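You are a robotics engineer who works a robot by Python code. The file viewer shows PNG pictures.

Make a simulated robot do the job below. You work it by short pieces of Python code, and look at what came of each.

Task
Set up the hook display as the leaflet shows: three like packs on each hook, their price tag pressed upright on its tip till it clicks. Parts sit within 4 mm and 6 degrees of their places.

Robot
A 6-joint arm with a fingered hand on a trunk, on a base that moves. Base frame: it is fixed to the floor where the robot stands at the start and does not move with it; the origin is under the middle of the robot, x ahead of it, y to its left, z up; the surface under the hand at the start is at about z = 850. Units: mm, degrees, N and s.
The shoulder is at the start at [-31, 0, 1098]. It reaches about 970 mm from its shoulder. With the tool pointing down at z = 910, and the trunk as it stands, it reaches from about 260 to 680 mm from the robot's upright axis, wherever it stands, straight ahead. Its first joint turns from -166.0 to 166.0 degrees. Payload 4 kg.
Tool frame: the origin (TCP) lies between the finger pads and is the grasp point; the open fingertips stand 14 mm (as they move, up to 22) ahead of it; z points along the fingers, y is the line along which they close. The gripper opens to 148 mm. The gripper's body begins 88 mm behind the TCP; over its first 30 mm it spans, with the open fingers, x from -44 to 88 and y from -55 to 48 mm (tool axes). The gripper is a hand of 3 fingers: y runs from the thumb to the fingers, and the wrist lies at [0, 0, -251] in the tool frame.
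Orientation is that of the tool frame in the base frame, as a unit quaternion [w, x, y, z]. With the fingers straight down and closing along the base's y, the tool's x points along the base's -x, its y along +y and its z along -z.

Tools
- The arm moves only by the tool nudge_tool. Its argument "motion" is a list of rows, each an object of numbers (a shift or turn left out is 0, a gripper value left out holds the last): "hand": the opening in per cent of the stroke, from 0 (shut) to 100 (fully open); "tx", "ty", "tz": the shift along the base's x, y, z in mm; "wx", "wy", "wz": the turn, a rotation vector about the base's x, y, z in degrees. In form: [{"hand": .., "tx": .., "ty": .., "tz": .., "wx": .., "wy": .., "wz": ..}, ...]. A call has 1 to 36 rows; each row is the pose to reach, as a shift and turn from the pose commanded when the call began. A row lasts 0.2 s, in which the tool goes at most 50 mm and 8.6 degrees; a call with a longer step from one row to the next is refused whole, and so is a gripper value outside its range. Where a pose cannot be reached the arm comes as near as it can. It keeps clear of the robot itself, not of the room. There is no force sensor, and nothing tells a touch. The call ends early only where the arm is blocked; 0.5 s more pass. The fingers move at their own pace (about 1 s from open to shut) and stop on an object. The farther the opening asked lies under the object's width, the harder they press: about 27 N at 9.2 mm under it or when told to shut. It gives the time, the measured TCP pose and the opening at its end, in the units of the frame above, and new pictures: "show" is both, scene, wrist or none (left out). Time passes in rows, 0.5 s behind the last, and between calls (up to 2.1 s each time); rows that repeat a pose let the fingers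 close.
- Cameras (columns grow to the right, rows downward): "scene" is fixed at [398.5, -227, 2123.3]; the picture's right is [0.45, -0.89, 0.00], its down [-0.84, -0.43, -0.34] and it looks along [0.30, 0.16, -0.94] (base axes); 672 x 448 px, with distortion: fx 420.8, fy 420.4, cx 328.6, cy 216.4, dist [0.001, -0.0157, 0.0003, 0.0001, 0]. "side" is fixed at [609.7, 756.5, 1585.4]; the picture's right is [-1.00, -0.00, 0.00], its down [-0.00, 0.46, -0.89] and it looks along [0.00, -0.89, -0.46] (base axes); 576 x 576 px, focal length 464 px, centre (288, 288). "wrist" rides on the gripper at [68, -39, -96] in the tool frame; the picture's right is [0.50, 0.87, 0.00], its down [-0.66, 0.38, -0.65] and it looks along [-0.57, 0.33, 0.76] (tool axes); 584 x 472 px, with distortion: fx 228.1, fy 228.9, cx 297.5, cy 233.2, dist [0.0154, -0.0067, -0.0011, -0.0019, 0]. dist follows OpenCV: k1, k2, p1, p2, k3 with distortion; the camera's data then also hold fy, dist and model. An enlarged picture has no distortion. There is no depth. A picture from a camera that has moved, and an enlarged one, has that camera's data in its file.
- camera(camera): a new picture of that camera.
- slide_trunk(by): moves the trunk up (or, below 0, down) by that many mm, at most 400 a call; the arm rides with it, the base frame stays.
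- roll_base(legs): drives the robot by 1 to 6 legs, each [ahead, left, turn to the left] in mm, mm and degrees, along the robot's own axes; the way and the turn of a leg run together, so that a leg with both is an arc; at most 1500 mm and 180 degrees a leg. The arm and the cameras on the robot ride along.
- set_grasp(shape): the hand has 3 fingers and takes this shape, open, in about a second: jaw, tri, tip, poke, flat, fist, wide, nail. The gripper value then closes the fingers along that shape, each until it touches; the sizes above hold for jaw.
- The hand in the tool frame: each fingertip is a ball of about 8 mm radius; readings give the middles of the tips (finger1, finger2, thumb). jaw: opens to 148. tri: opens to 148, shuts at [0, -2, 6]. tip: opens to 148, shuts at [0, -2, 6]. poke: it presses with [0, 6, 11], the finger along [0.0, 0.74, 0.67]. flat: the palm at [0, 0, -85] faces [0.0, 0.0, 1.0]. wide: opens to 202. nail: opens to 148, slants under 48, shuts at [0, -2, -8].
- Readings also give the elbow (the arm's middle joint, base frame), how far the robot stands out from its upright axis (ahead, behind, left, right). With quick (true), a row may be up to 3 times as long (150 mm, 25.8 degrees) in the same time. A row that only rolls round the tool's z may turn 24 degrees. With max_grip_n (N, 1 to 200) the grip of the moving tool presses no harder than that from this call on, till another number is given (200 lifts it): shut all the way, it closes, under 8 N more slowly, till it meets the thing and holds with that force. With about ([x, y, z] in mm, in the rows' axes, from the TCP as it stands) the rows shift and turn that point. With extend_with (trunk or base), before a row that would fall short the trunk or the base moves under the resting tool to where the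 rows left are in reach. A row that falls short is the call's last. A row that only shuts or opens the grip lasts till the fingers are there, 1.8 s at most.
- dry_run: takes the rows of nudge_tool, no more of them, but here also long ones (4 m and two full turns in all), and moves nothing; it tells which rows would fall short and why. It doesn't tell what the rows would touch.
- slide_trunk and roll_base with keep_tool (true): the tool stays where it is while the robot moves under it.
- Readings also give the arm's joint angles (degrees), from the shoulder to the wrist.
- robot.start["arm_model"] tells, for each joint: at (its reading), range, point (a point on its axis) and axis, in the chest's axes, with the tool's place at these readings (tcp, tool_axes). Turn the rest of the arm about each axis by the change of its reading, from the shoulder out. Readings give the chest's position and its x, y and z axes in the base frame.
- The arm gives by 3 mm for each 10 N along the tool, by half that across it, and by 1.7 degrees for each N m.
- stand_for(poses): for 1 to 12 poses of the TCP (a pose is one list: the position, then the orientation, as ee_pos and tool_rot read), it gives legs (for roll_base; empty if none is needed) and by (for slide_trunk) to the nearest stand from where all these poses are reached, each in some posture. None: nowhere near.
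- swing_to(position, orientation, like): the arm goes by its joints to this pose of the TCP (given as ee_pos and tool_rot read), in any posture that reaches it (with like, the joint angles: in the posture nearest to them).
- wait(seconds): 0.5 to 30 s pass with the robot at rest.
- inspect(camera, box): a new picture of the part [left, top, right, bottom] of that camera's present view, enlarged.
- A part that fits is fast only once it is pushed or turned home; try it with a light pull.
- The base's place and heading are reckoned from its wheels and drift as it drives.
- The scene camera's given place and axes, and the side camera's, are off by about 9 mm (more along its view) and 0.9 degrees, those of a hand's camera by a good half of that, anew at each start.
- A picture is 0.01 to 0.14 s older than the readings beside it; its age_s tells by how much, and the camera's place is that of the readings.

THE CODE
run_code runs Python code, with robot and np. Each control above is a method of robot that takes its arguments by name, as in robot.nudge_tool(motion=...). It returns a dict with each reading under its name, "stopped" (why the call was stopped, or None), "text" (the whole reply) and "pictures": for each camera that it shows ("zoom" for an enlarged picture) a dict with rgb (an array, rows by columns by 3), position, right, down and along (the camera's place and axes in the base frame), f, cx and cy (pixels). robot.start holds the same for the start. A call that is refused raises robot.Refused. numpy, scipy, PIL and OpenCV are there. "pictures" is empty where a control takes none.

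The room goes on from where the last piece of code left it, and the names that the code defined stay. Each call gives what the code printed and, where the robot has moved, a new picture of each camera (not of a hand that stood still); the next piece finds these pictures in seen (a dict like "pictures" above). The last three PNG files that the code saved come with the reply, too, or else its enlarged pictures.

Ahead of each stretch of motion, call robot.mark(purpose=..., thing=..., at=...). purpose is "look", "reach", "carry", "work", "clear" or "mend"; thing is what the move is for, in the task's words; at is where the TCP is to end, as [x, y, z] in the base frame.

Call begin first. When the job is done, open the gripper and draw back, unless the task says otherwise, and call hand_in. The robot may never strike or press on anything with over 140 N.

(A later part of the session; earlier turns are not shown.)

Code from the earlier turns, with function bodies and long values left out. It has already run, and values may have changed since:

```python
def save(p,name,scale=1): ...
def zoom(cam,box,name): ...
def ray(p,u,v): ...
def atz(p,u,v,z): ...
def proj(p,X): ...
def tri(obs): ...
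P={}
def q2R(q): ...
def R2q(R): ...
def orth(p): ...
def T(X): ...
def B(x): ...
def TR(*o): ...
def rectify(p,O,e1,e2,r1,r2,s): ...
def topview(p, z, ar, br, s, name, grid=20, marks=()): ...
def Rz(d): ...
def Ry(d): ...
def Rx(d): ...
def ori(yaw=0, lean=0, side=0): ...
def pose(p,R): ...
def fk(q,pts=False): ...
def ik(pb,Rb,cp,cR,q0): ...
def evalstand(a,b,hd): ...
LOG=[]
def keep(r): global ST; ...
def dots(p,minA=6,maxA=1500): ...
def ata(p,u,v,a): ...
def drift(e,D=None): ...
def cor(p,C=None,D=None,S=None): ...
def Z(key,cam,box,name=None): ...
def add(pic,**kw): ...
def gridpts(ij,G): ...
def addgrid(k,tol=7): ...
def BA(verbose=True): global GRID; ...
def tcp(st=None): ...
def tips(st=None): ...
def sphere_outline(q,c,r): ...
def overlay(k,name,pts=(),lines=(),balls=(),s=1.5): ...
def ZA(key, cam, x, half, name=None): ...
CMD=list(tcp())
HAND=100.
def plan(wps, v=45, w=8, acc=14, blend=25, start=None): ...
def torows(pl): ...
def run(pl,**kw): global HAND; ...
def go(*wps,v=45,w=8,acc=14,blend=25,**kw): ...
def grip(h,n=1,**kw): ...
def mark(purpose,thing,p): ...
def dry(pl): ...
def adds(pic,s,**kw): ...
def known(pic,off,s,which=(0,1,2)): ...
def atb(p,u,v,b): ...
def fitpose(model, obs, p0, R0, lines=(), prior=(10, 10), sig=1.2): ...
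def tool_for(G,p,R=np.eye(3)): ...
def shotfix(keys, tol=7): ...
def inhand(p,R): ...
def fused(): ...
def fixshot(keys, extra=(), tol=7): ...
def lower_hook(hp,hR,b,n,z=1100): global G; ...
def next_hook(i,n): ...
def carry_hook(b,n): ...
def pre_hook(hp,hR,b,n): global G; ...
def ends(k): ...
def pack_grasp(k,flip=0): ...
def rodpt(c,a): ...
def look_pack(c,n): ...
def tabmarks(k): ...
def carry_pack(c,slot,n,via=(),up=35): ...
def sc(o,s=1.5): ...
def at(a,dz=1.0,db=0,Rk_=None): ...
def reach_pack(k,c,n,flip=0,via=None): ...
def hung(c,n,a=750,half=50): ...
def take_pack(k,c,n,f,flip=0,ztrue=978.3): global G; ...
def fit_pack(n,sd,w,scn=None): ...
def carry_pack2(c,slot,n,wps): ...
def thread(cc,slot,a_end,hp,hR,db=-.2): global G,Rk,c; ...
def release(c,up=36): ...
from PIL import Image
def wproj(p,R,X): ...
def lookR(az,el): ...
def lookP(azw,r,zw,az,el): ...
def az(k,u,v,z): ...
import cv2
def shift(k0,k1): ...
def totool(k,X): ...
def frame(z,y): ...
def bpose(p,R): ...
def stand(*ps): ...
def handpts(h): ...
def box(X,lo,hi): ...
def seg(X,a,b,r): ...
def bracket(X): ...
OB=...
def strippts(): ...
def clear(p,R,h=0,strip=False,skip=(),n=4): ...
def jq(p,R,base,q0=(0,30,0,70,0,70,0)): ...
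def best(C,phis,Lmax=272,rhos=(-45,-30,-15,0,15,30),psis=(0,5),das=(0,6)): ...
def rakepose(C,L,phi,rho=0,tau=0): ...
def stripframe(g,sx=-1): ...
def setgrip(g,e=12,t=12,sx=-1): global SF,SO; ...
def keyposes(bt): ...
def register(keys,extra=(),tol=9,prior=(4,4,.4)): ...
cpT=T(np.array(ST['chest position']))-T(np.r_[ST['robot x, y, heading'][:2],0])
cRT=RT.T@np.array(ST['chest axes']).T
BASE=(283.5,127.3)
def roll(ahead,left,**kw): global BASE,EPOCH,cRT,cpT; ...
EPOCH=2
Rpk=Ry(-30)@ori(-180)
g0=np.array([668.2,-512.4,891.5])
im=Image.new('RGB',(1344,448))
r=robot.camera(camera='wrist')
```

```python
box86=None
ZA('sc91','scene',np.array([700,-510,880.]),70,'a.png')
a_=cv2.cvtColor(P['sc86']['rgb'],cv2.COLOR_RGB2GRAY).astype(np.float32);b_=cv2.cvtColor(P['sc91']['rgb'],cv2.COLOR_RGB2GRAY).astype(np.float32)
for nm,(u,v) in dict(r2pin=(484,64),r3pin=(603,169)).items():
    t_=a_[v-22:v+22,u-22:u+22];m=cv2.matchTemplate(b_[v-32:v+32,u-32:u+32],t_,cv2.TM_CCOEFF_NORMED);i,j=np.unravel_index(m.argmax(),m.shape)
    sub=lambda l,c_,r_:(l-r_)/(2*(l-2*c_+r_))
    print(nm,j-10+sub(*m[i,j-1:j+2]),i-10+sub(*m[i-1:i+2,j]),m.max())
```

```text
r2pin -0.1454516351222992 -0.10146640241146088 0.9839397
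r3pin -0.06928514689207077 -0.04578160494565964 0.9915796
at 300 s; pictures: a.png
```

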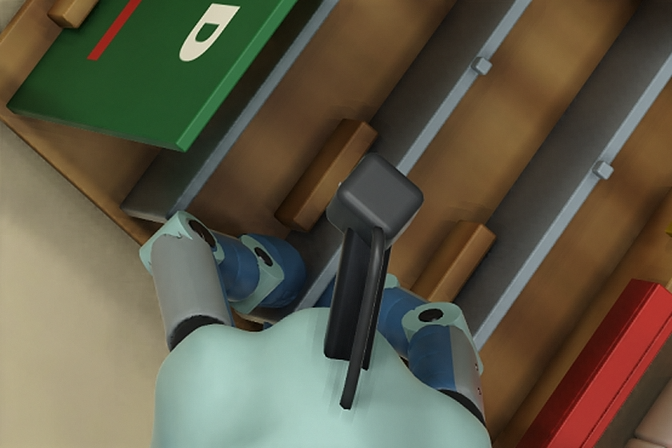

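```python
mark('clear','fixed strip on the next table',[600,-505,990])
run([(g0+[0,0,1],Rpk,0.),(g0+[-.5,-1,1],Rpk,10.),(g0+[-1,-2.5,1],Rpk,15.),(g0+[-1,-2.7,1],Rpk,15.)]+plan([([645,-515.3,897],Rpk,15,8),([615,-513,925],Rpk,15,20),([590,-500,1000],Rpk,15)],v=35,acc=7,blend=15,start=(g0+[-1,-2.7,1],Rpk)))
ZA('sc92','scene',np.array([700,-510,880.]),70,'a.png')
```

```text
t 303.5 rows 15 tcp [ 588.48 -500.16 1000.8 ] err [-1.52 -0.16  0.8 ] [-0.12  0.14 -0.35] gap 21.7 tips [[16.7, 9.9, 6.1], [-15.6, 9.7, 6.4], [-0.2, -18.7, 5.8]] q [75. 49.  0. 39. 40. 82. 13.]
at 304 s; pictures: scene, wrist, side, a.png
```

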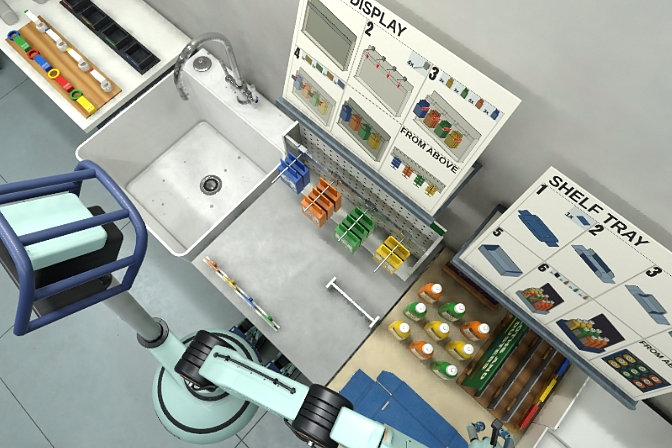

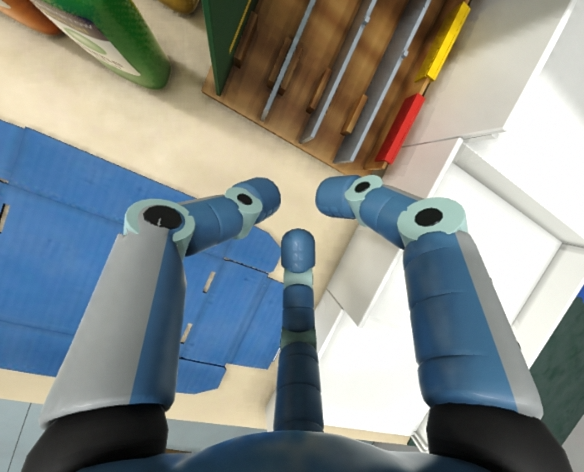

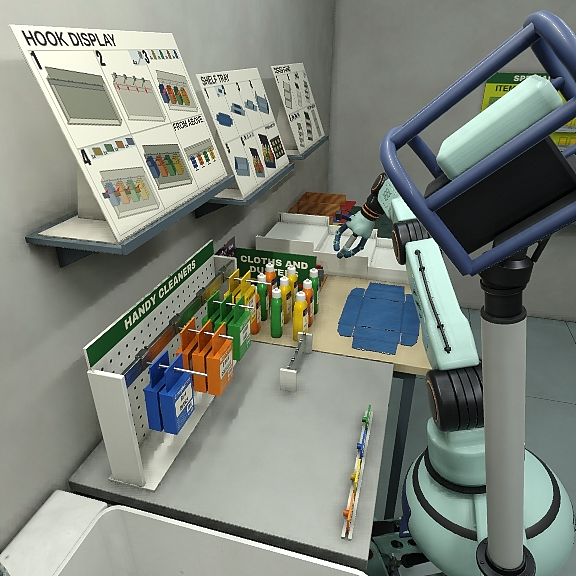

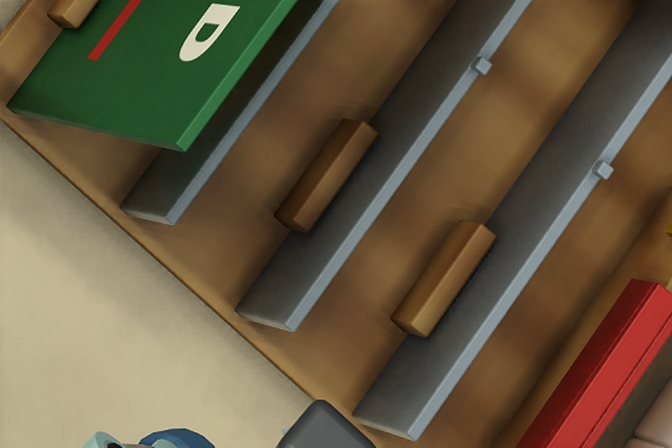

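```python
r1=robot.camera(camera='scene'); r2=robot.camera(camera='side')
from PIL import Image
Image.fromarray(r1['pictures']['scene']['rgb']).resize((1344,896),Image.LANCZOS).save('cur_scene.png')
Image.fromarray(r2['pictures']['side']['rgb']).resize((1152,1152),Image.LANCZOS).save('cur_side.png')
print(r1['text'][:1500])
print(CMD, HAND, BASE, EPOCH)
import inspect as _i
print([k for k in P.keys()])
```

```text
taken
[array([ 590., -500., 1000.]), array([[ 0.87,  0.  ,  0.5 ],
       [ 0.  , -1.  ,  0.  ],
       [ 0.5 ,  0.  , -0.87]])] 15.0 (np.float64(282.485537476274), np.float64(127.60430046822015)) 2
['sd_hook', 'sc_hook', 'w_hook', 'sd_tag', 'sd_railL', 'sd_railR', 'sd_packs', 'sd_disp', 'sd_hook2', 'sc_packs', 'sc_tags', 'w_packs', 'sc_disp', 'sd_hand', 'sd_dbase', 'sc_railL', 'sc_railR', 'sd_tips', 'sd_shelf', 'sc_shelfL', 'sc_plan', 'sc_leaf', 'sd_leaf', 'sc_fin', 'sc_s2', 'sc0', 'sd_or', 'sc_robot', 'sd_robot', 'w0', 'sd0', 'w_f2', 'sd_f', 'w_legs', 'w1_peg', 'w1_hook', 'w1_packs', 'sd_peg1', 'sd_peg2', 'sc_peg1', 'sc_peg2', 'sd_tips1', 'sc_tips1', 'w1', 'sd2', 'w2', 'w2_stock', 'w2_stock2', 'w2f', 'w2_hd', 'sc_y', 'sd3', 'w3', 'sd4', 'w4', 'sc4', 'w5', 'sd5', 'w5b', 'sd6', 'w6', 'sc6', 'w6b', 'sd7', 'w7', 'sc7', 'sd8', 'w8', 'sc8', 'sd9', 'w9', 'sc9', 'sd10', 'w10', 'sc10', 'sd11', 'w11', 'sc11', 'sd12', 'w12', 'sc12', 'sd13', 'w13', 'sd14', 'w14', 'sd15', 'w15', 'sd16', 'w16', 'sc16', 'w16b', 'sd17', 'w17', 'sc17', 'w17b', 'sd17b', 'sd17c', 'sc17c', 'sd18', 'w18', 'sc18', 'sd18t', 'w18b', 'sc18t', 'sd19', 'w19', 'sc19', 'sd20', 'w20', 'sc20', 'w21', 'sd21', 'sc21', 'sd22a', 'sd22', 'w22', 'sd23', 'w23', 'sc23', 'w23b', 'sd23t', 'sc23t', 'sd24', 'w24', 'sc24', 'w24b', 'sd24t', 'sc24t', 'w24z', 'sd25', 'w25', 'sc25', 'w25b', 'sd26', 'w26', 'w26b', 'sd27',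 'w27', 'w28', 'sd28', 'sc28', 'sd29', 'w29', 'sd30', 'w30', 'sc30', 'w30b', 'sd30t', 'sc30t', 'sd31', 'w31', 'sc31', 'w31b', 'sd32', 'w32', 'sc32', 'sd33', 'w33', 'w33c', 'w33b', 'sc33', 'sd33t', 'sc33t', 'sd34', 'w34', 'sd35', 'sc35', 'w35', 'sd35b', 'w36', 'sd36', 'sd37', 'w37', 'sc37', 'w37b', 'sd38', 'sc38', 'sd38b', 'w39', 'w40', 'w41', 'sd41', 'sd42', 'w42', 'sc42', 'w42b', 'sd43', 'w43', 'sc43', 'w43b', 'sd44', 'w44', 'w45', 'sdh45', 'sch45', 'sd46', 'w46', 'sc46', 'w46b', 'sd46p', 'w46p', 'sd47', 'w47', 'sc47', 'w47b', 'sd48', 'w48', 'w49', 'sdh49', 'sch49', 'sd50', 'w50', 'sc50', 'w50b', 'sd51', 'w51', 'w52', 'sdh52', 'sch52', 'sd53', 'w53', 'sc53', 'w53b', 'sd54', 'w54', 'w55', 'sdh55', 'sch55', 'sd56', 'w56', 'sc56', 'w56b', 'sd56p', 'sd57', 'w57', 'lf1', 'lf2', 'w58', 'sdh58', 'sch58', 'sd58', 'sd59', 'w59', 'sc59', 'w59b', 'sd60', 'w60', 'w61', 'sdh61', 'sch61', 'w61t', 'w61u', 'sd61t', 'sd62', 'w62', 'sc62', 'w62b', 'sd63', 'w63', 'sd63b', 'w63b', 'sd64', 'w64', 'sd65', 'w65', 'w65b', 'sc65', 'sd66', 'w66', 'sd67', 'w67', 'w67b', 'sd68', 'w68', 'w68b', 'sd69', 'w69', 'w69b', 'sd70', 'w70', 'w70b', 'sd71', 'w71', 'w71b', 'w72', 'sdh72', 'sch72', 'w72t', 'w72u', 'sd72t', 'sd73', 'w73', 'sc73', 'w73b', 'sd74', 'w74', 'w75', 'sdh75', 'sch75', 'w75t', 'w75u', 'sd75t', 'sd76', 'w76', 'sc76', 'w76b', 'sd77', 'w77', 'w78', 'sdh78', 'sch78', 'sd79', 'w79', 'sc79', 'w79b', 'sd80', 'w80', 'w80b', 'sd81', 'w81', 'sdS', 'scS', 'tap', 'w82', 'w83', 'w83a', 'w83b', 'w83c', 'sdW1', 'scW1', 'sdW2', 'scT1', 'scT2', 'sdT1', 'scT3', 'sdT3', 'sdD0', 'sdD0b', 'scD0', 'sdD1', 'sdD1b', 'scD1', 'sd84', 'sdR', 'scR', 'sdR2', 'scR2', 'w85', 'sd85', 'sc85', 'w86', 'sc86', 'w86f', 'w87', 'sc87', 'w87f', 'w87r1', 'w88', 'w88f', 'w89', 'sc89', 'w90', 'sc90', 'w91', 'w91b', 'sc91', 'sc92']
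at 304 s; pictures: cur_scene.png, cur_side.png
```

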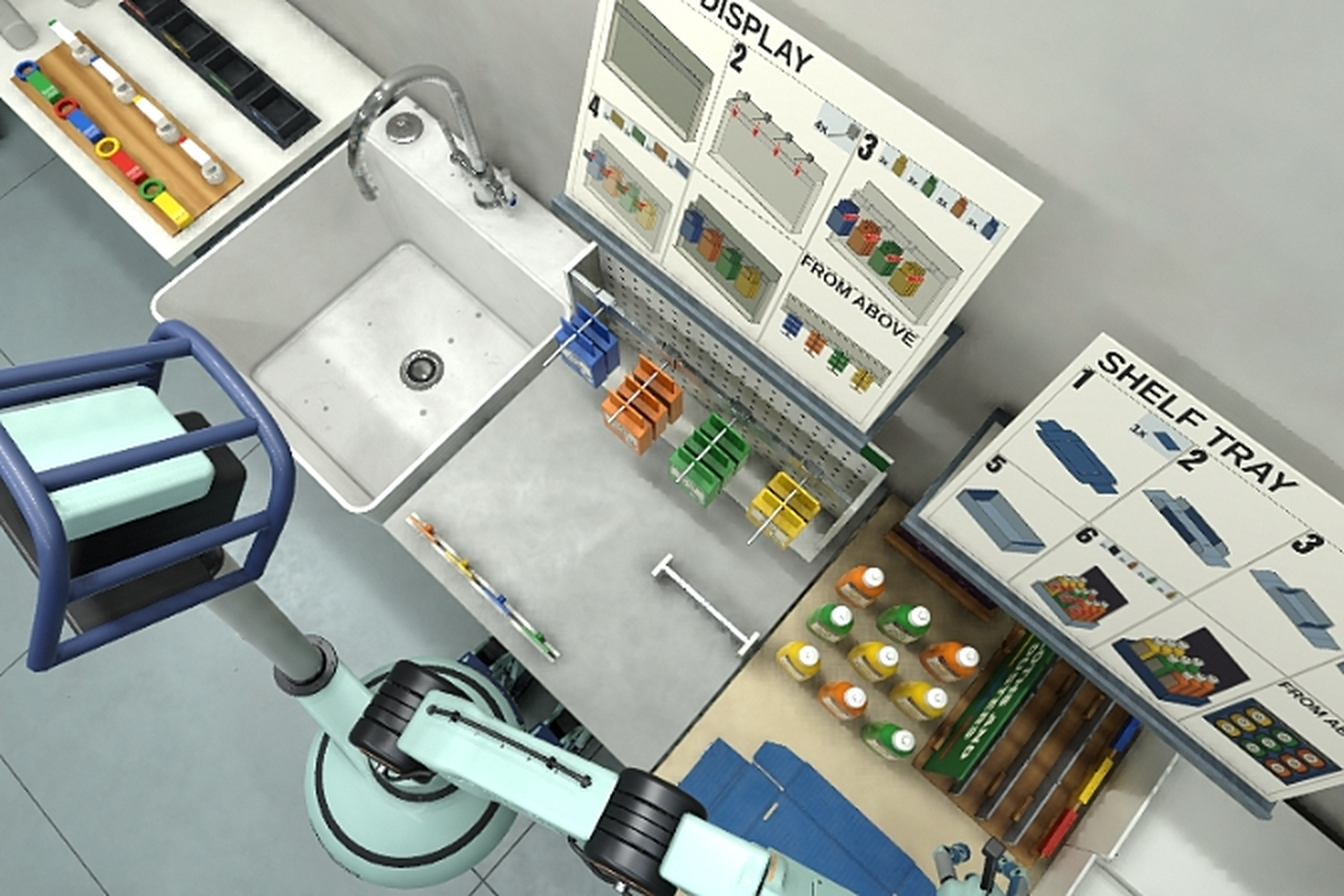

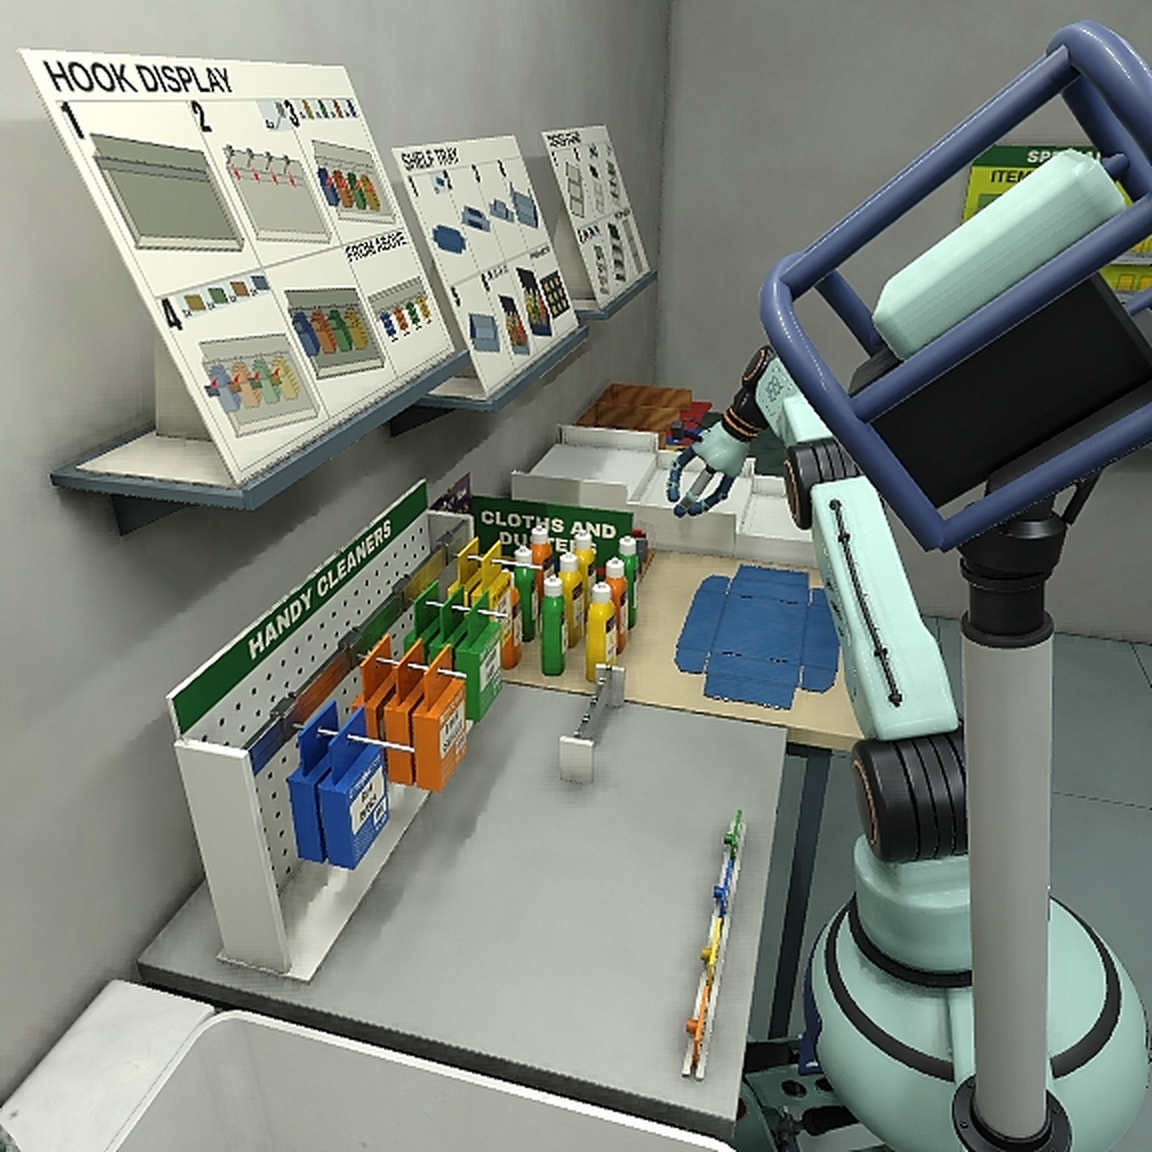

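```python
for k in ['w82','w83','w83a']:
    im=Image.fromarray(P[k]['rgb']); s=1100/im.size[0]
    im.resize((int(im.size[0]*s),int(im.size[1]*s)),Image.LANCZOS).save(k+'_v.png')
    print(k,P[k]['rgb'].shape,np.round(T(np.array(P[k]['position'])),1))
print(OB if len(str(OB))<3000 else str(OB)[:3000])
```

```text
w82 (475, 584, 3) [ 701.4  569.7 1225.7]
w83 (475, 584, 3) [ 862.5  557.1 1166.8]
w83a (475, 584, 3) [ 862.5  557.1 1166.8]
{'wall': <function <lambda> at 0x7fedf0d822a0>, 'panel': <function <lambda> at 0x7fedf0d81620>, 'post': <function <lambda> at 0x7fedf0d816c0>, 'shelf': <function <lambda> at 0x7fedf0d81080>, 'bracket': <function bracket at 0x7fedf0d825c0>, 'bench': <function <lambda> at 0x7fedf0d81bc0>, 'ledge': <function <lambda> at 0x7fedf0d81c60>, 'hung': <function <lambda> at 0x7fedf0d818a0>, 'rim': <function <lambda> at 0x7fedf0d81b20>, 'tap': <function <lambda> at 0x7fedf0d82340>, 'rack': <function <lambda> at 0x7fedf0d837e0>, 'bottles': <function <lambda> at 0x7fedf0d81da0>, 'sign': <function <lambda> at 0x7fedf0d82c00>, 'tags': <function <lambda> at 0x7fedf0d820c0>, 'r13': <function <lambda> at 0x7fedf0d83ba0>}
at 304 s; pictures: w82_v.png, w83_v.png, w83a_v.png
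```

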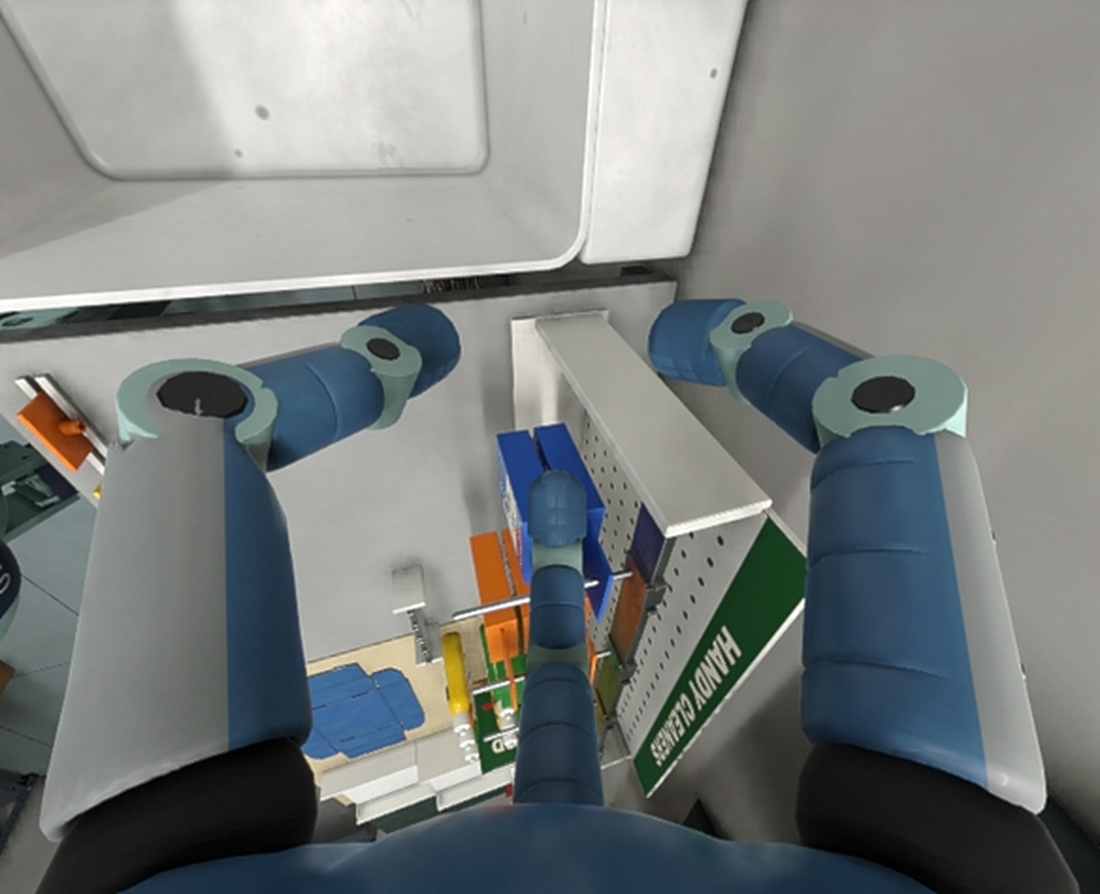

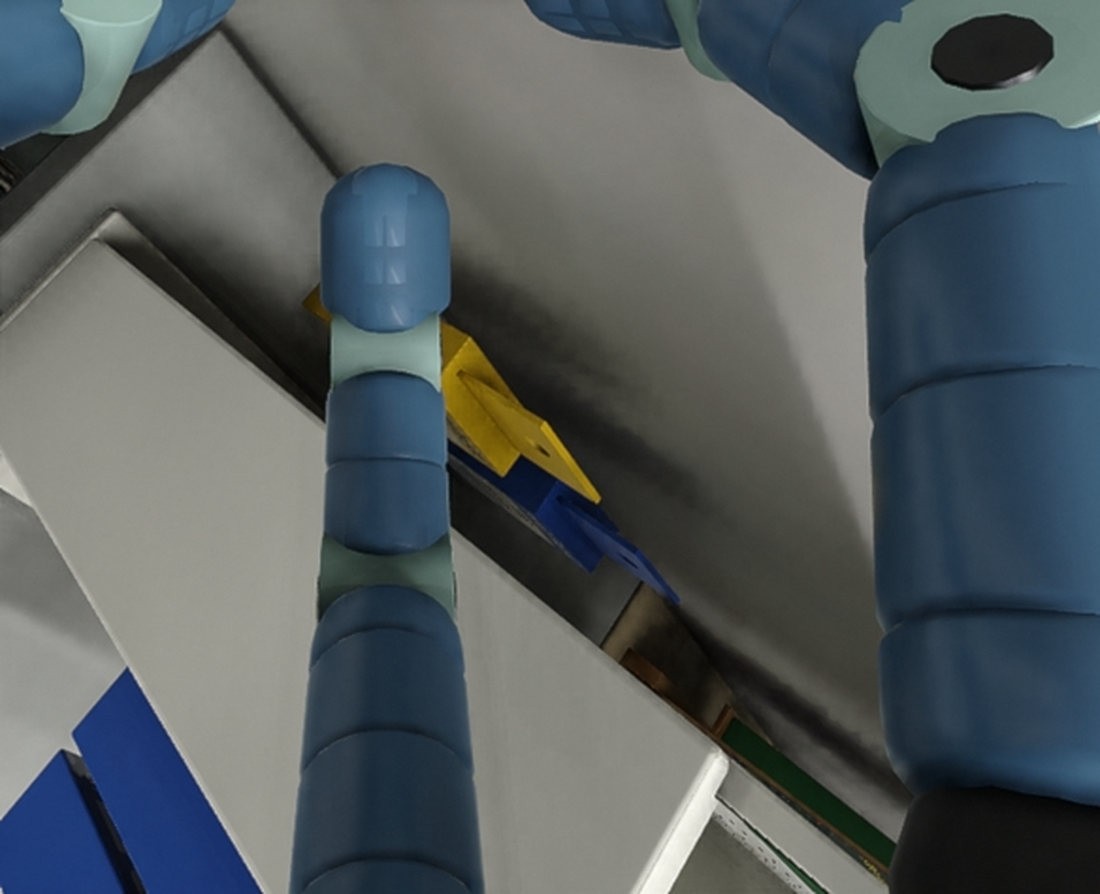

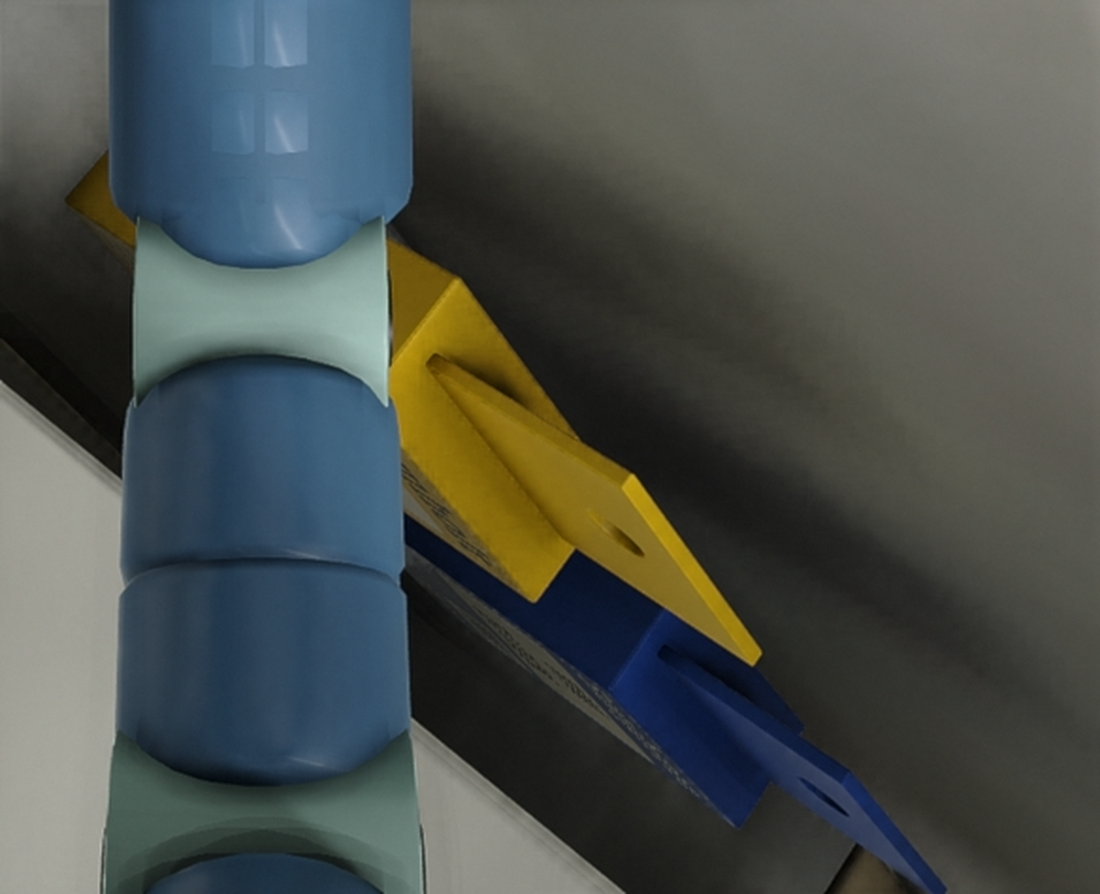

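```python
import inspect as _i
p=Z('sd_hookN','side',[275,325,345,395]); print(p['f'],p['cx'],p['cy'])
A=P['sd_hook']['rgb'];Bn=p['rgb']
Image.fromarray(np.hstack([A,Bn])).save('a.png')
import cv2
def shift(A,Bn,box):
    l,t,r,b=box
    a=cv2.cvtColor(A,cv2.COLOR_RGB2GRAY).astype(np.float32);c=cv2.cvtColor(Bn,cv2.COLOR_RGB2GRAY).astype(np.float32)
    W=np.eye(2,3,dtype=np.float32);m=np.zeros(a.shape,np.uint8);m[t:b,l:r]=1
    cc,W=cv2.findTransformECC(a,c,W,cv2.MOTION_TRANSLATION,(3,200,1e-6),m,5);return cc,W[:,2]
print(shift(A,Bn,(20,400,200,560)))
```

```text
3821.7 107.0 -304.5
(0.48314100268201027, array([-1.29, -0.61], dtype=float32))
at 304 s; pictures: a.png
```

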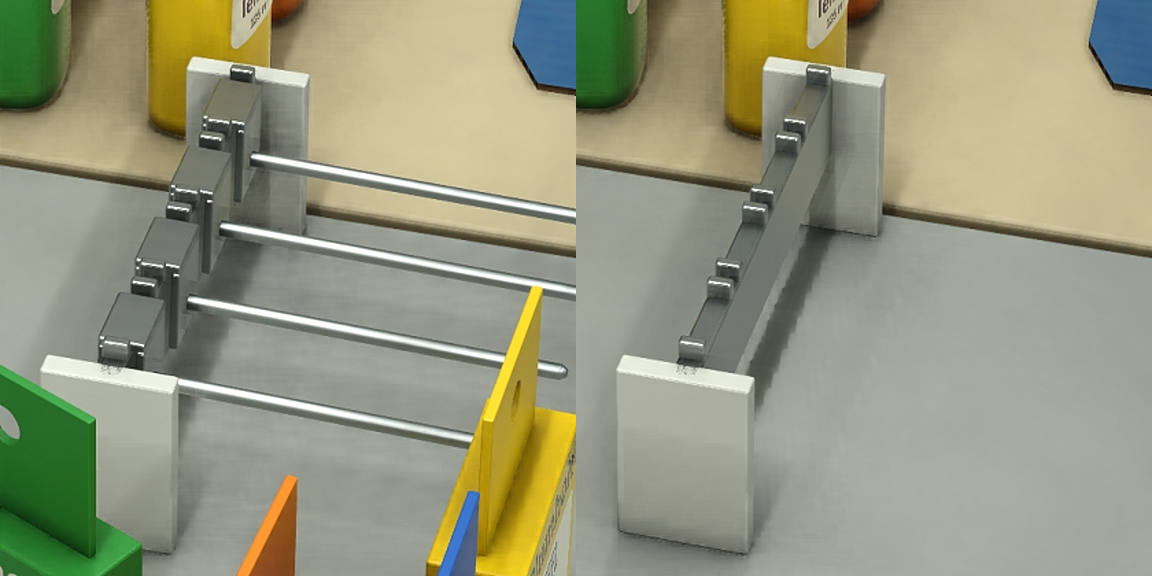

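```python
S_=np.array([l['stands out'] for l in LOG if 'stands out' in l]);print(S_.min(0),robot.start['stands out'])
print(cpT,cRT,robot.start['chest position'],robot.start['chest axes'],robot.start['robot x, y, heading'],robot.start['trunk travel left (down, up)'])
Z('scU','scene',[130,280,370,448],'a.png');Z('sdU','side',[330,380,576,576],'b.png')
Image.fromarray(P['sd0']['rgb']).resize((1152,1152),Image.LANCZOS).save('c.png')
```

```text
[299. 293. 339. 260.] [299.0, 293.0, 341.0, 431.0]
[-66.66   0.5  997.7 ] [[ 0.98 -0.    0.2 ]
 [ 0.    1.    0.  ]
 [-0.2   0.    0.98]] [-60.2, 0.8, 1104.3] [[0.988, 0.0, -0.1542], [0.0, 1.0, 0.0], [0.1542, 0.0, 0.988]] [-1.6, -2.0, 0.0] [-250.0, 67.0]
at 304 s; pictures: a.png, b.png, c.png
```

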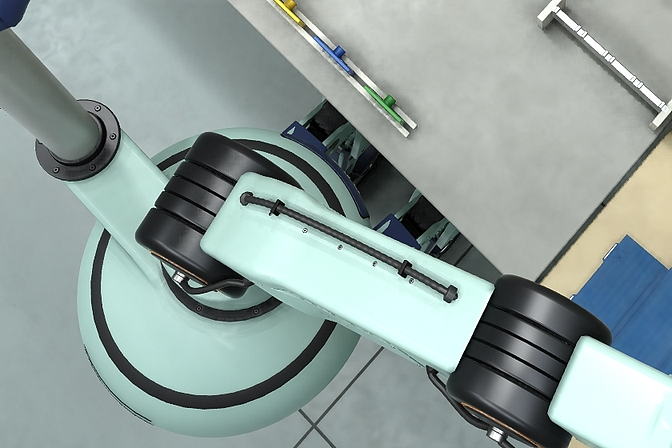

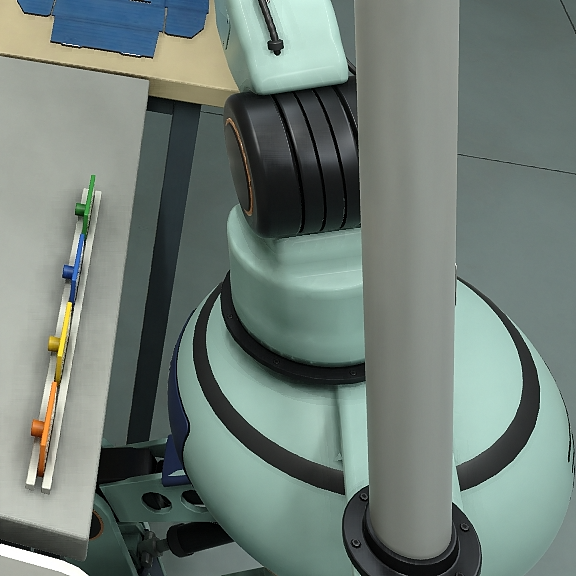

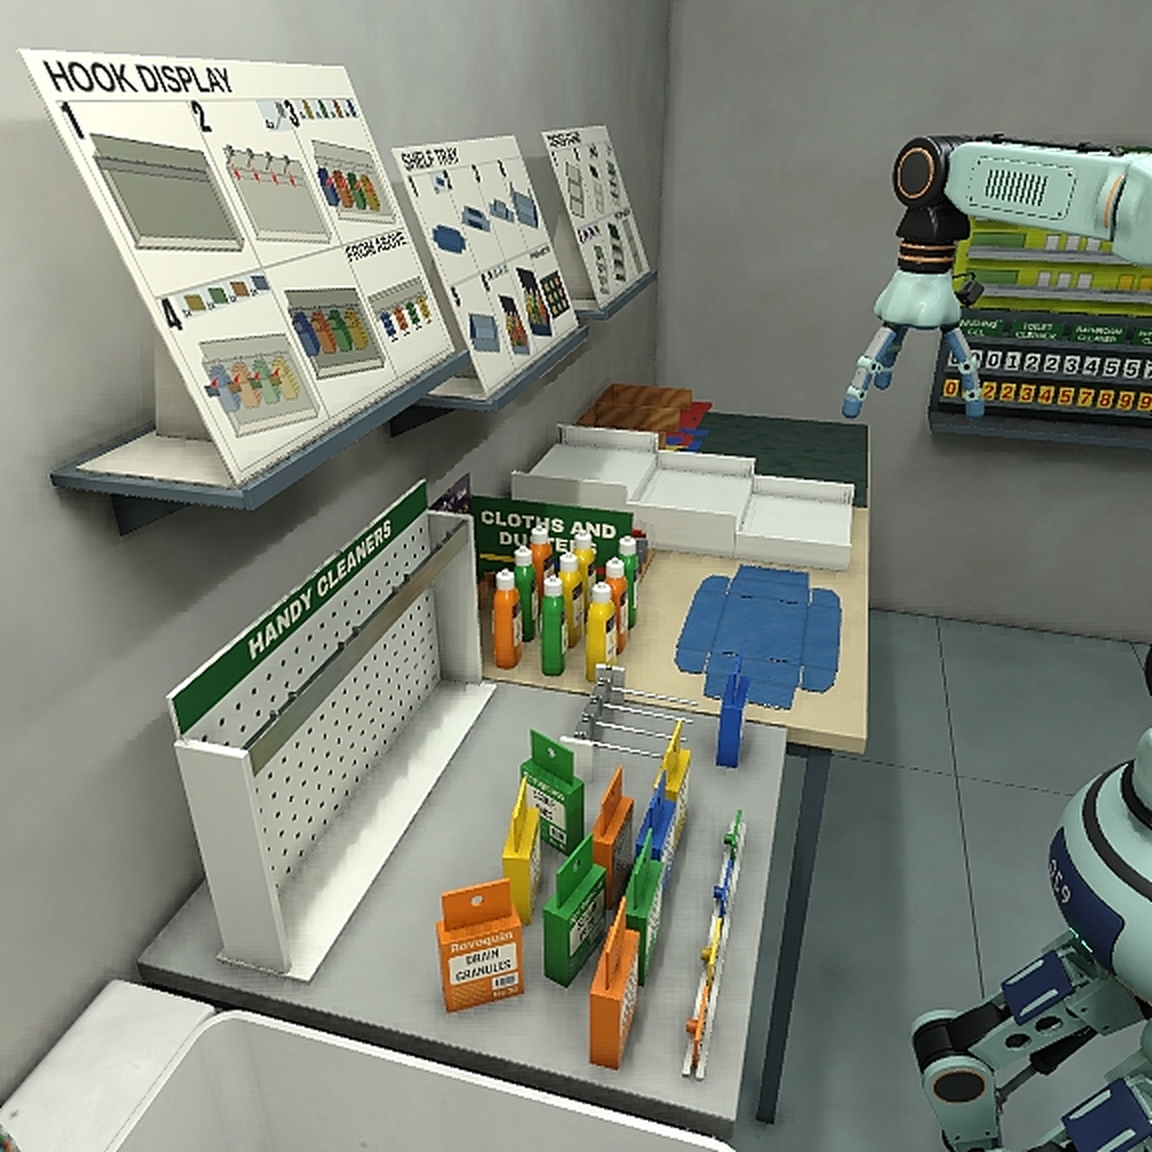

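```python
wps=[(np.array([600,-400,1050.]),Ry(-22)@ori(-180),15),(np.array([612,-120,1065.]),Ry(-6)@ori(-180),15),(np.array([625,90,1085.]),Ry(-2)@ori(-150),15)]
pl=plan(wps,v=40,w=7,acc=9,blend=60);print(len(pl))
q=ST['joint angles']
for p,R,h in pl[::2]+[pl[-1]]:
    q,e=jq(p,R,BASE,q);print(np.round(p),q,e,clear(p,R,h,n=1))
dry(pl)
```

```text
20
[ 591. -494. 1003.] [75.0, 47.0, 0.0, 42.0, 40.0, 81.0, 12.0] 0.0 [(67.4, 'bottles', 'thumb')]
[ 594. -460. 1020.] [73.0, 40.0, 0.0, 51.0, 37.0, 79.0, 13.0] 0.0 [(43.5, 'bottles', 'thumb')]
[ 599. -398. 1045.] [69.0, 29.0, 0.0, 63.0, 32.0, 77.0, 16.0] 0.0 [(27.2, 'bottles', 'thumb')]
[ 603. -323. 1054.] [64.0, 18.0, 0.0, 77.0, 27.0, 73.0, 20.0] 0.0 [(34.5, 'bottles', 'thumb')]
[ 607. -247. 1058.] [58.0, 9.0, 0.0, 87.0, 22.0, 71.0, 27.0] 0.0 [(37.9, 'bottles', 'thumb')]
[ 610. -171. 1062.] [49.0, 1.0, 0.0, 95.0, 16.0, 71.0, 37.0] 0.0 [(42.9, 'bottles', 'f2')]
[ 614.  -95. 1068.] [39.0, -5.0, 0.0, 99.0, 11.0, 73.0, 45.0] 0.0 [(35.3, 'hung', 'f1')]
[ 618.  -19. 1075.] [28.0, -10.0, 0.0, 103.0, 8.0, 74.0, 46.0] 0.0 [(14.1, 'hung', 'f1')]
[ 622.   48. 1081.] [16.0, -13.0, 0.0, 104.0, 4.0, 75.0, 50.0] 0.0 [(9.3, 'hung', 'f1')]
[ 625.   84. 1084.] [9.0, -13.0, 0.0, 103.0, 2.0, 76.0, 52.0] 0.0 [(8.2, 'hung', 'f1')]
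[ 625.   90. 1085.] [7.0, -13.0, 0.0, 103.0, 2.0, 77.0, 52.0] 0.0 [(8.1, 'hung', 'f1')]
every row is in reach
fingertips at the last pose, as now bent (base frame): [[646.0, -85.0, 1080.0], [614.0, -93.0, 1079.0], [623.0, -61.0, 1079.0]]
at 304 s; pictures: scene, wrist, side
```

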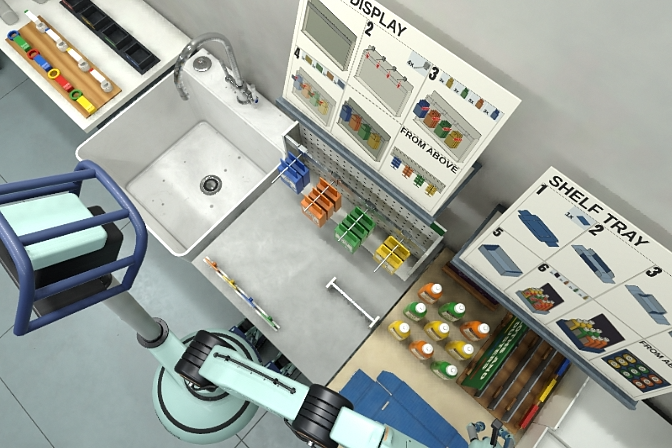

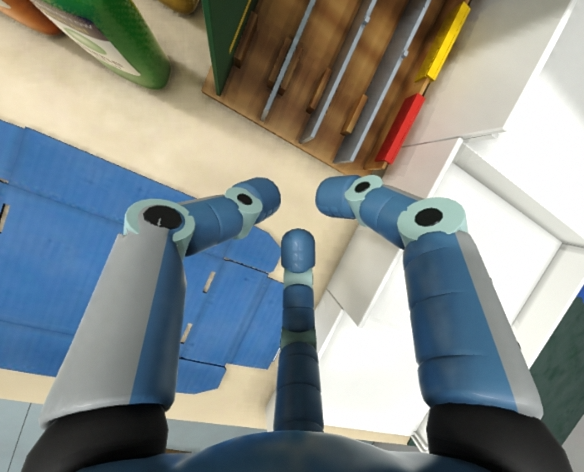

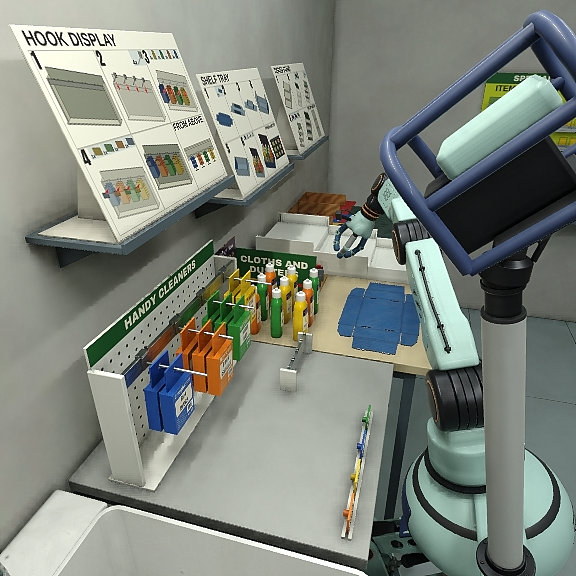

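```python
wps=[(np.array([600,-400,1055.]),Ry(-22)@ori(-180),15),(np.array([620,-120,1115.]),Ry(-6)@ori(-175),15),(np.array([635,150,1165.]),Ry(-2)@ori(-120),15)]
pl=plan(wps,v=42,w=7.5,acc=9,blend=80);print(len(pl))
q=ST['joint angles']
for p,R,h in pl[::2]+[pl[-1]]:
    q,e=jq(p,R,BASE,q);print(np.round(p),q,e,clear(p,R,h,n=1))
dry(pl)
```

```text
22
[ 591. -494. 1003.] [75.0, 47.0, 0.0, 42.0, 40.0, 81.0, 12.0] 0.0 [(67.5, 'bottles', 'thumb')]
[ 594. -461. 1022.] [73.0, 40.0, 0.0, 51.0, 37.0, 79.0, 13.0] 0.0 [(44.7, 'bottles', 'thumb')]
[ 600. -398. 1052.] [69.0, 29.0, 0.0, 62.0, 32.0, 78.0, 17.0] 0.0 [(33.3, 'bottles', 'thumb')]
[ 606. -320. 1072.] [64.0, 18.0, 0.0, 74.0, 27.0, 76.0, 20.0] 0.0 [(50.9, 'bottles', 'f2')]
[ 611. -242. 1089.] [58.0, 9.0, 0.0, 83.0, 21.0, 76.0, 27.0] 0.0 [(66.5, 'bottles', 'f2')]
[ 617. -164. 1106.] [49.0, 1.0, 0.0, 87.0, 15.0, 79.0, 36.0] 0.0 [(76.9, 'hung', 'thumb')]
[ 622.  -89. 1121.] [39.0, -5.0, 0.0, 91.0, 11.0, 81.0, 39.0] 0.0 [(34.1, 'hung', 'f1')]
[ 626.  -18. 1134.] [28.0, -10.0, 0.0, 93.0, 8.0, 83.0, 36.0] 0.0 [(34.4, 'hung', 'f1')]
[ 630.   52. 1147.] [15.0, -12.0, 0.0, 92.0, 4.0, 86.0, 35.0] 0.0 [(39.7, 'hung', 'f1')]
[ 633.  113. 1158.] [3.0, -12.0, 0.0, 90.0, 1.0, 88.0, 34.0] 0.0 [(45.3, 'hung', 'f1')]
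[ 635.  145. 1164.] [-3.0, -12.0, 0.0, 89.0, -1.0, 90.0, 34.0] 0.0 [(49.1, 'hung', 'f1')]
[ 635.  150. 1165.] [-4.0, -12.0, 0.0, 88.0, -1.0, 90.0, 34.0] 0.0 [(49.7, 'hung', 'f1')]
every row is in reach
fingertips at the last pose, as now bent (base frame): [[672.0, -19.0, 1160.0], [649.0, -42.0, 1159.0], [639.0, -10.0, 1159.0]]
at 304 s; pictures: scene, wrist, side
```

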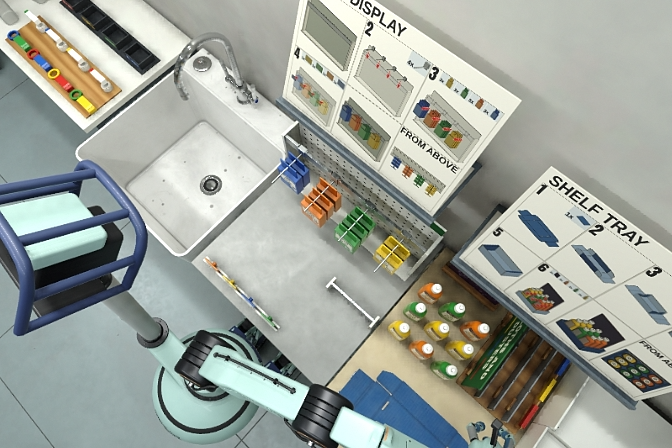

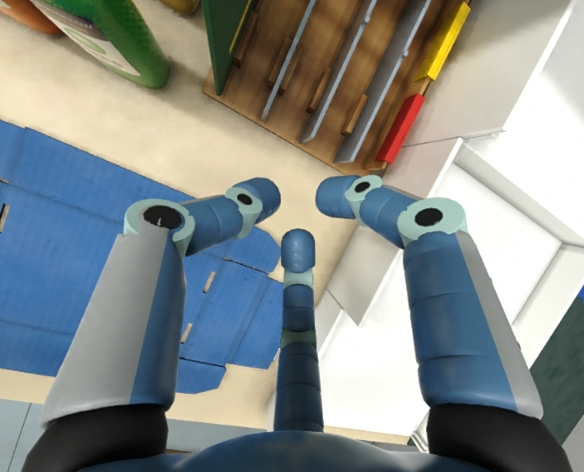

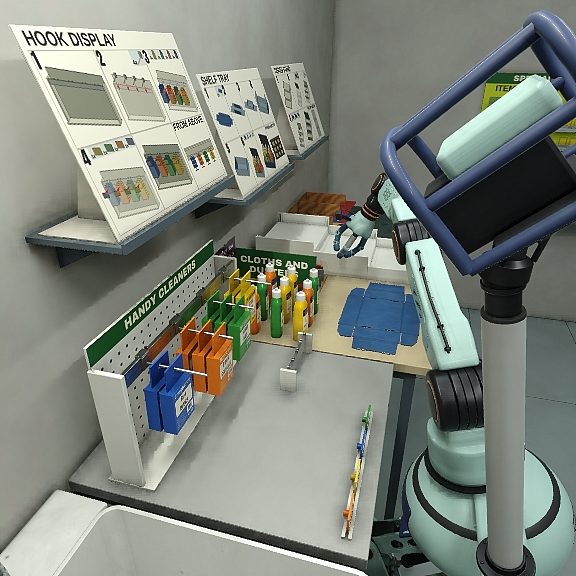

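```python
wps=[(np.array([600,-400,1055.]),Ry(-22)@ori(-180),15),(np.array([620,-120,1115.]),Ry(-6)@ori(-175),15),(np.array([640,190,1170.]),Ry(-2)@ori(-110),15)]
mark('reach','packs behind the display',wps[-1][0])
go(*wps,v=42,w=7.5,acc=9,blend=80)
ZA('sd93a','side',CMD[0]+[0,0,70],110,'a.png')
r=keep(robot.set_grasp(shape='flat'));print(r['text'][:900]);HAND=100.
ZA('sd93b','side',CMD[0]+[0,0,70],110,'b.png')
```

```text
t 308.5 rows 23 tcp [ 640.51  191.07 1170.9 ] err [0.51 1.07 0.9 ] [ 0.09  0.21 -0.05] gap 21.7 tips [[16.7, 9.9, 6.1], [-15.0, 9.4, 6.0], [-0.2, -18.7, 5.8]] q [-12. -10.   0.  85.  -3.  92.  32.]
clock: 309.4
ee_pos: [669.0, 13.6, 1170.7]
tool_rot: [0.01, 0.888, 0.459, 0.012]
finger_gap: 142.1
shape: flat
fingertips: [[12.7, 11.4, 13.9], [-16.0, 8.1, 14.3], [0.7, 31.1, -8.8]]
joint angles: [-11.9, -9.7, 0.0, 85.0, -2.6, 91.6, 31.4]
elbow: [319.6, 42.4, 1365.6]
trunk travel left (down, up): [-140.0, 177.0]
robot x, y, heading: [307.2, 46.9, -15.5]
stands out: [405.0, 316.0, 341.0, 260.0]
chest position: [243.2, 65.9, 996.8]
chest axes: [[0.9444, -0.2612, -0.1996], [0.2665, 0.9638, 0.0], [0.1924, -0.0532, 0.9799]]
at 309 s; pictures: scene, wrist, side, a.png, b.png
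```

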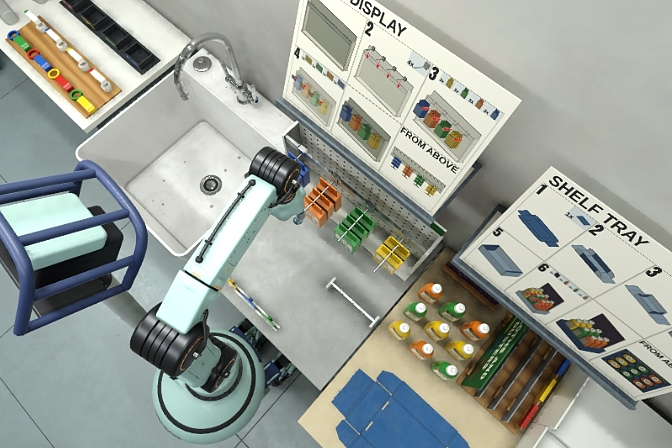

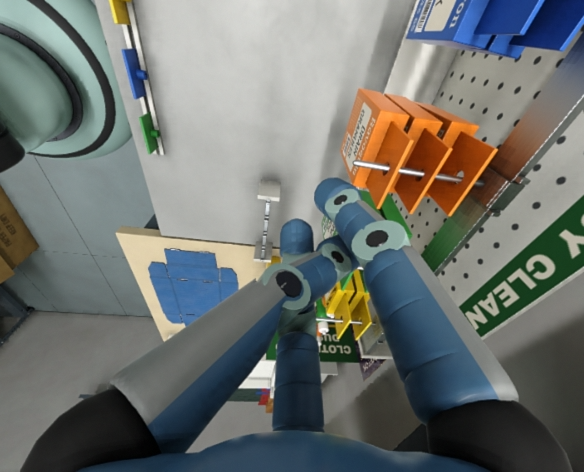

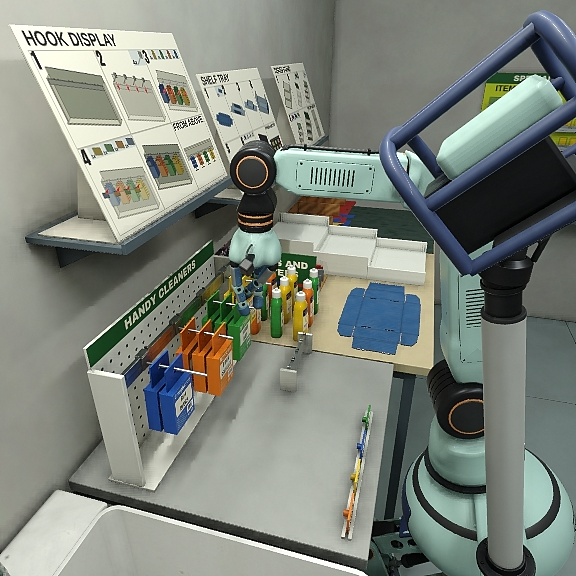

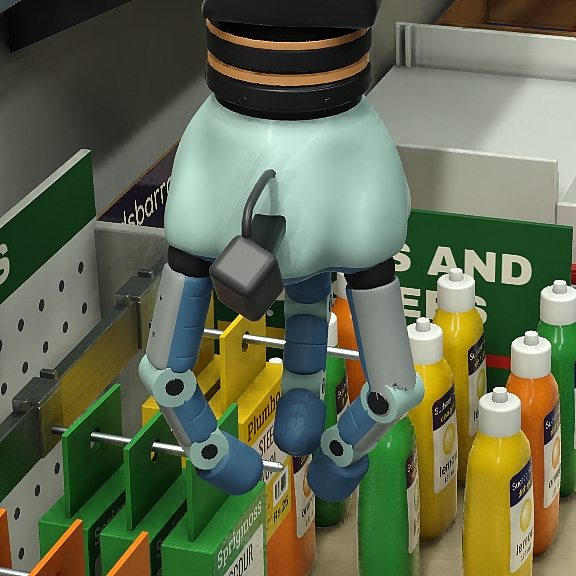

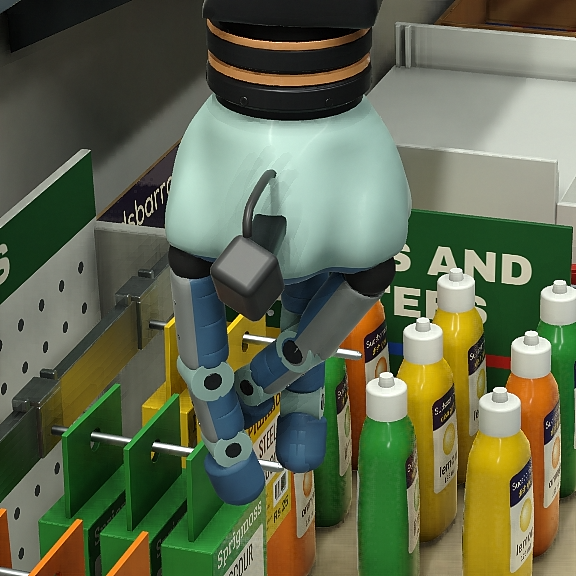

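```python
r=grip(100,n=1)
r=grip(85,n=1,max_grip_n=20)
ZA('sd93c','side',CMD[0]+[0,0,70],110,'a.png')
r=grip(60,n=1)
ZA('sd93d','side',CMD[0]+[0,0,70],110,'b.png')
```

```text
t 310.1 rows 1 tcp [ 640.28  190.8  1170.7 ] err [0.28 0.8  0.7 ] [ 0.09  0.21 -0.05] gap 142.1 tips [[13.7, 13.4, 15.3], [-14.9, 7.2, 14.6], [0.0, 32.6, -11.2]] q [-12. -10.   0.  85.  -3.  92.  31.]
t 315.3 rows 1 tcp [ 640.25  190.9  1170.7 ] err [0.25 0.9  0.7 ] [ 0.09  0.21 -0.05] gap 142.1 tips [[13.7, 13.4, 15.3], [-16.0, 8.5, 15.5], [0.0, 32.6, -11.2]] q [-12. -10.   0.  85.  -3.  92.  31.]
t 320.5 rows 1 tcp [ 640.25  190.9  1170.7 ] err [0.25 0.9  0.7 ] [ 0.09  0.21 -0.05] gap 142.1 tips [[13.7, 13.4, 15.3], [-16.0, 8.5, 15.5], [0.0, 32.6, -11.2]] q [-12. -10.   0.  85.  -3.  92.  31.]
at 321 s; pictures: scene, wrist, side, a.png, b.png
```

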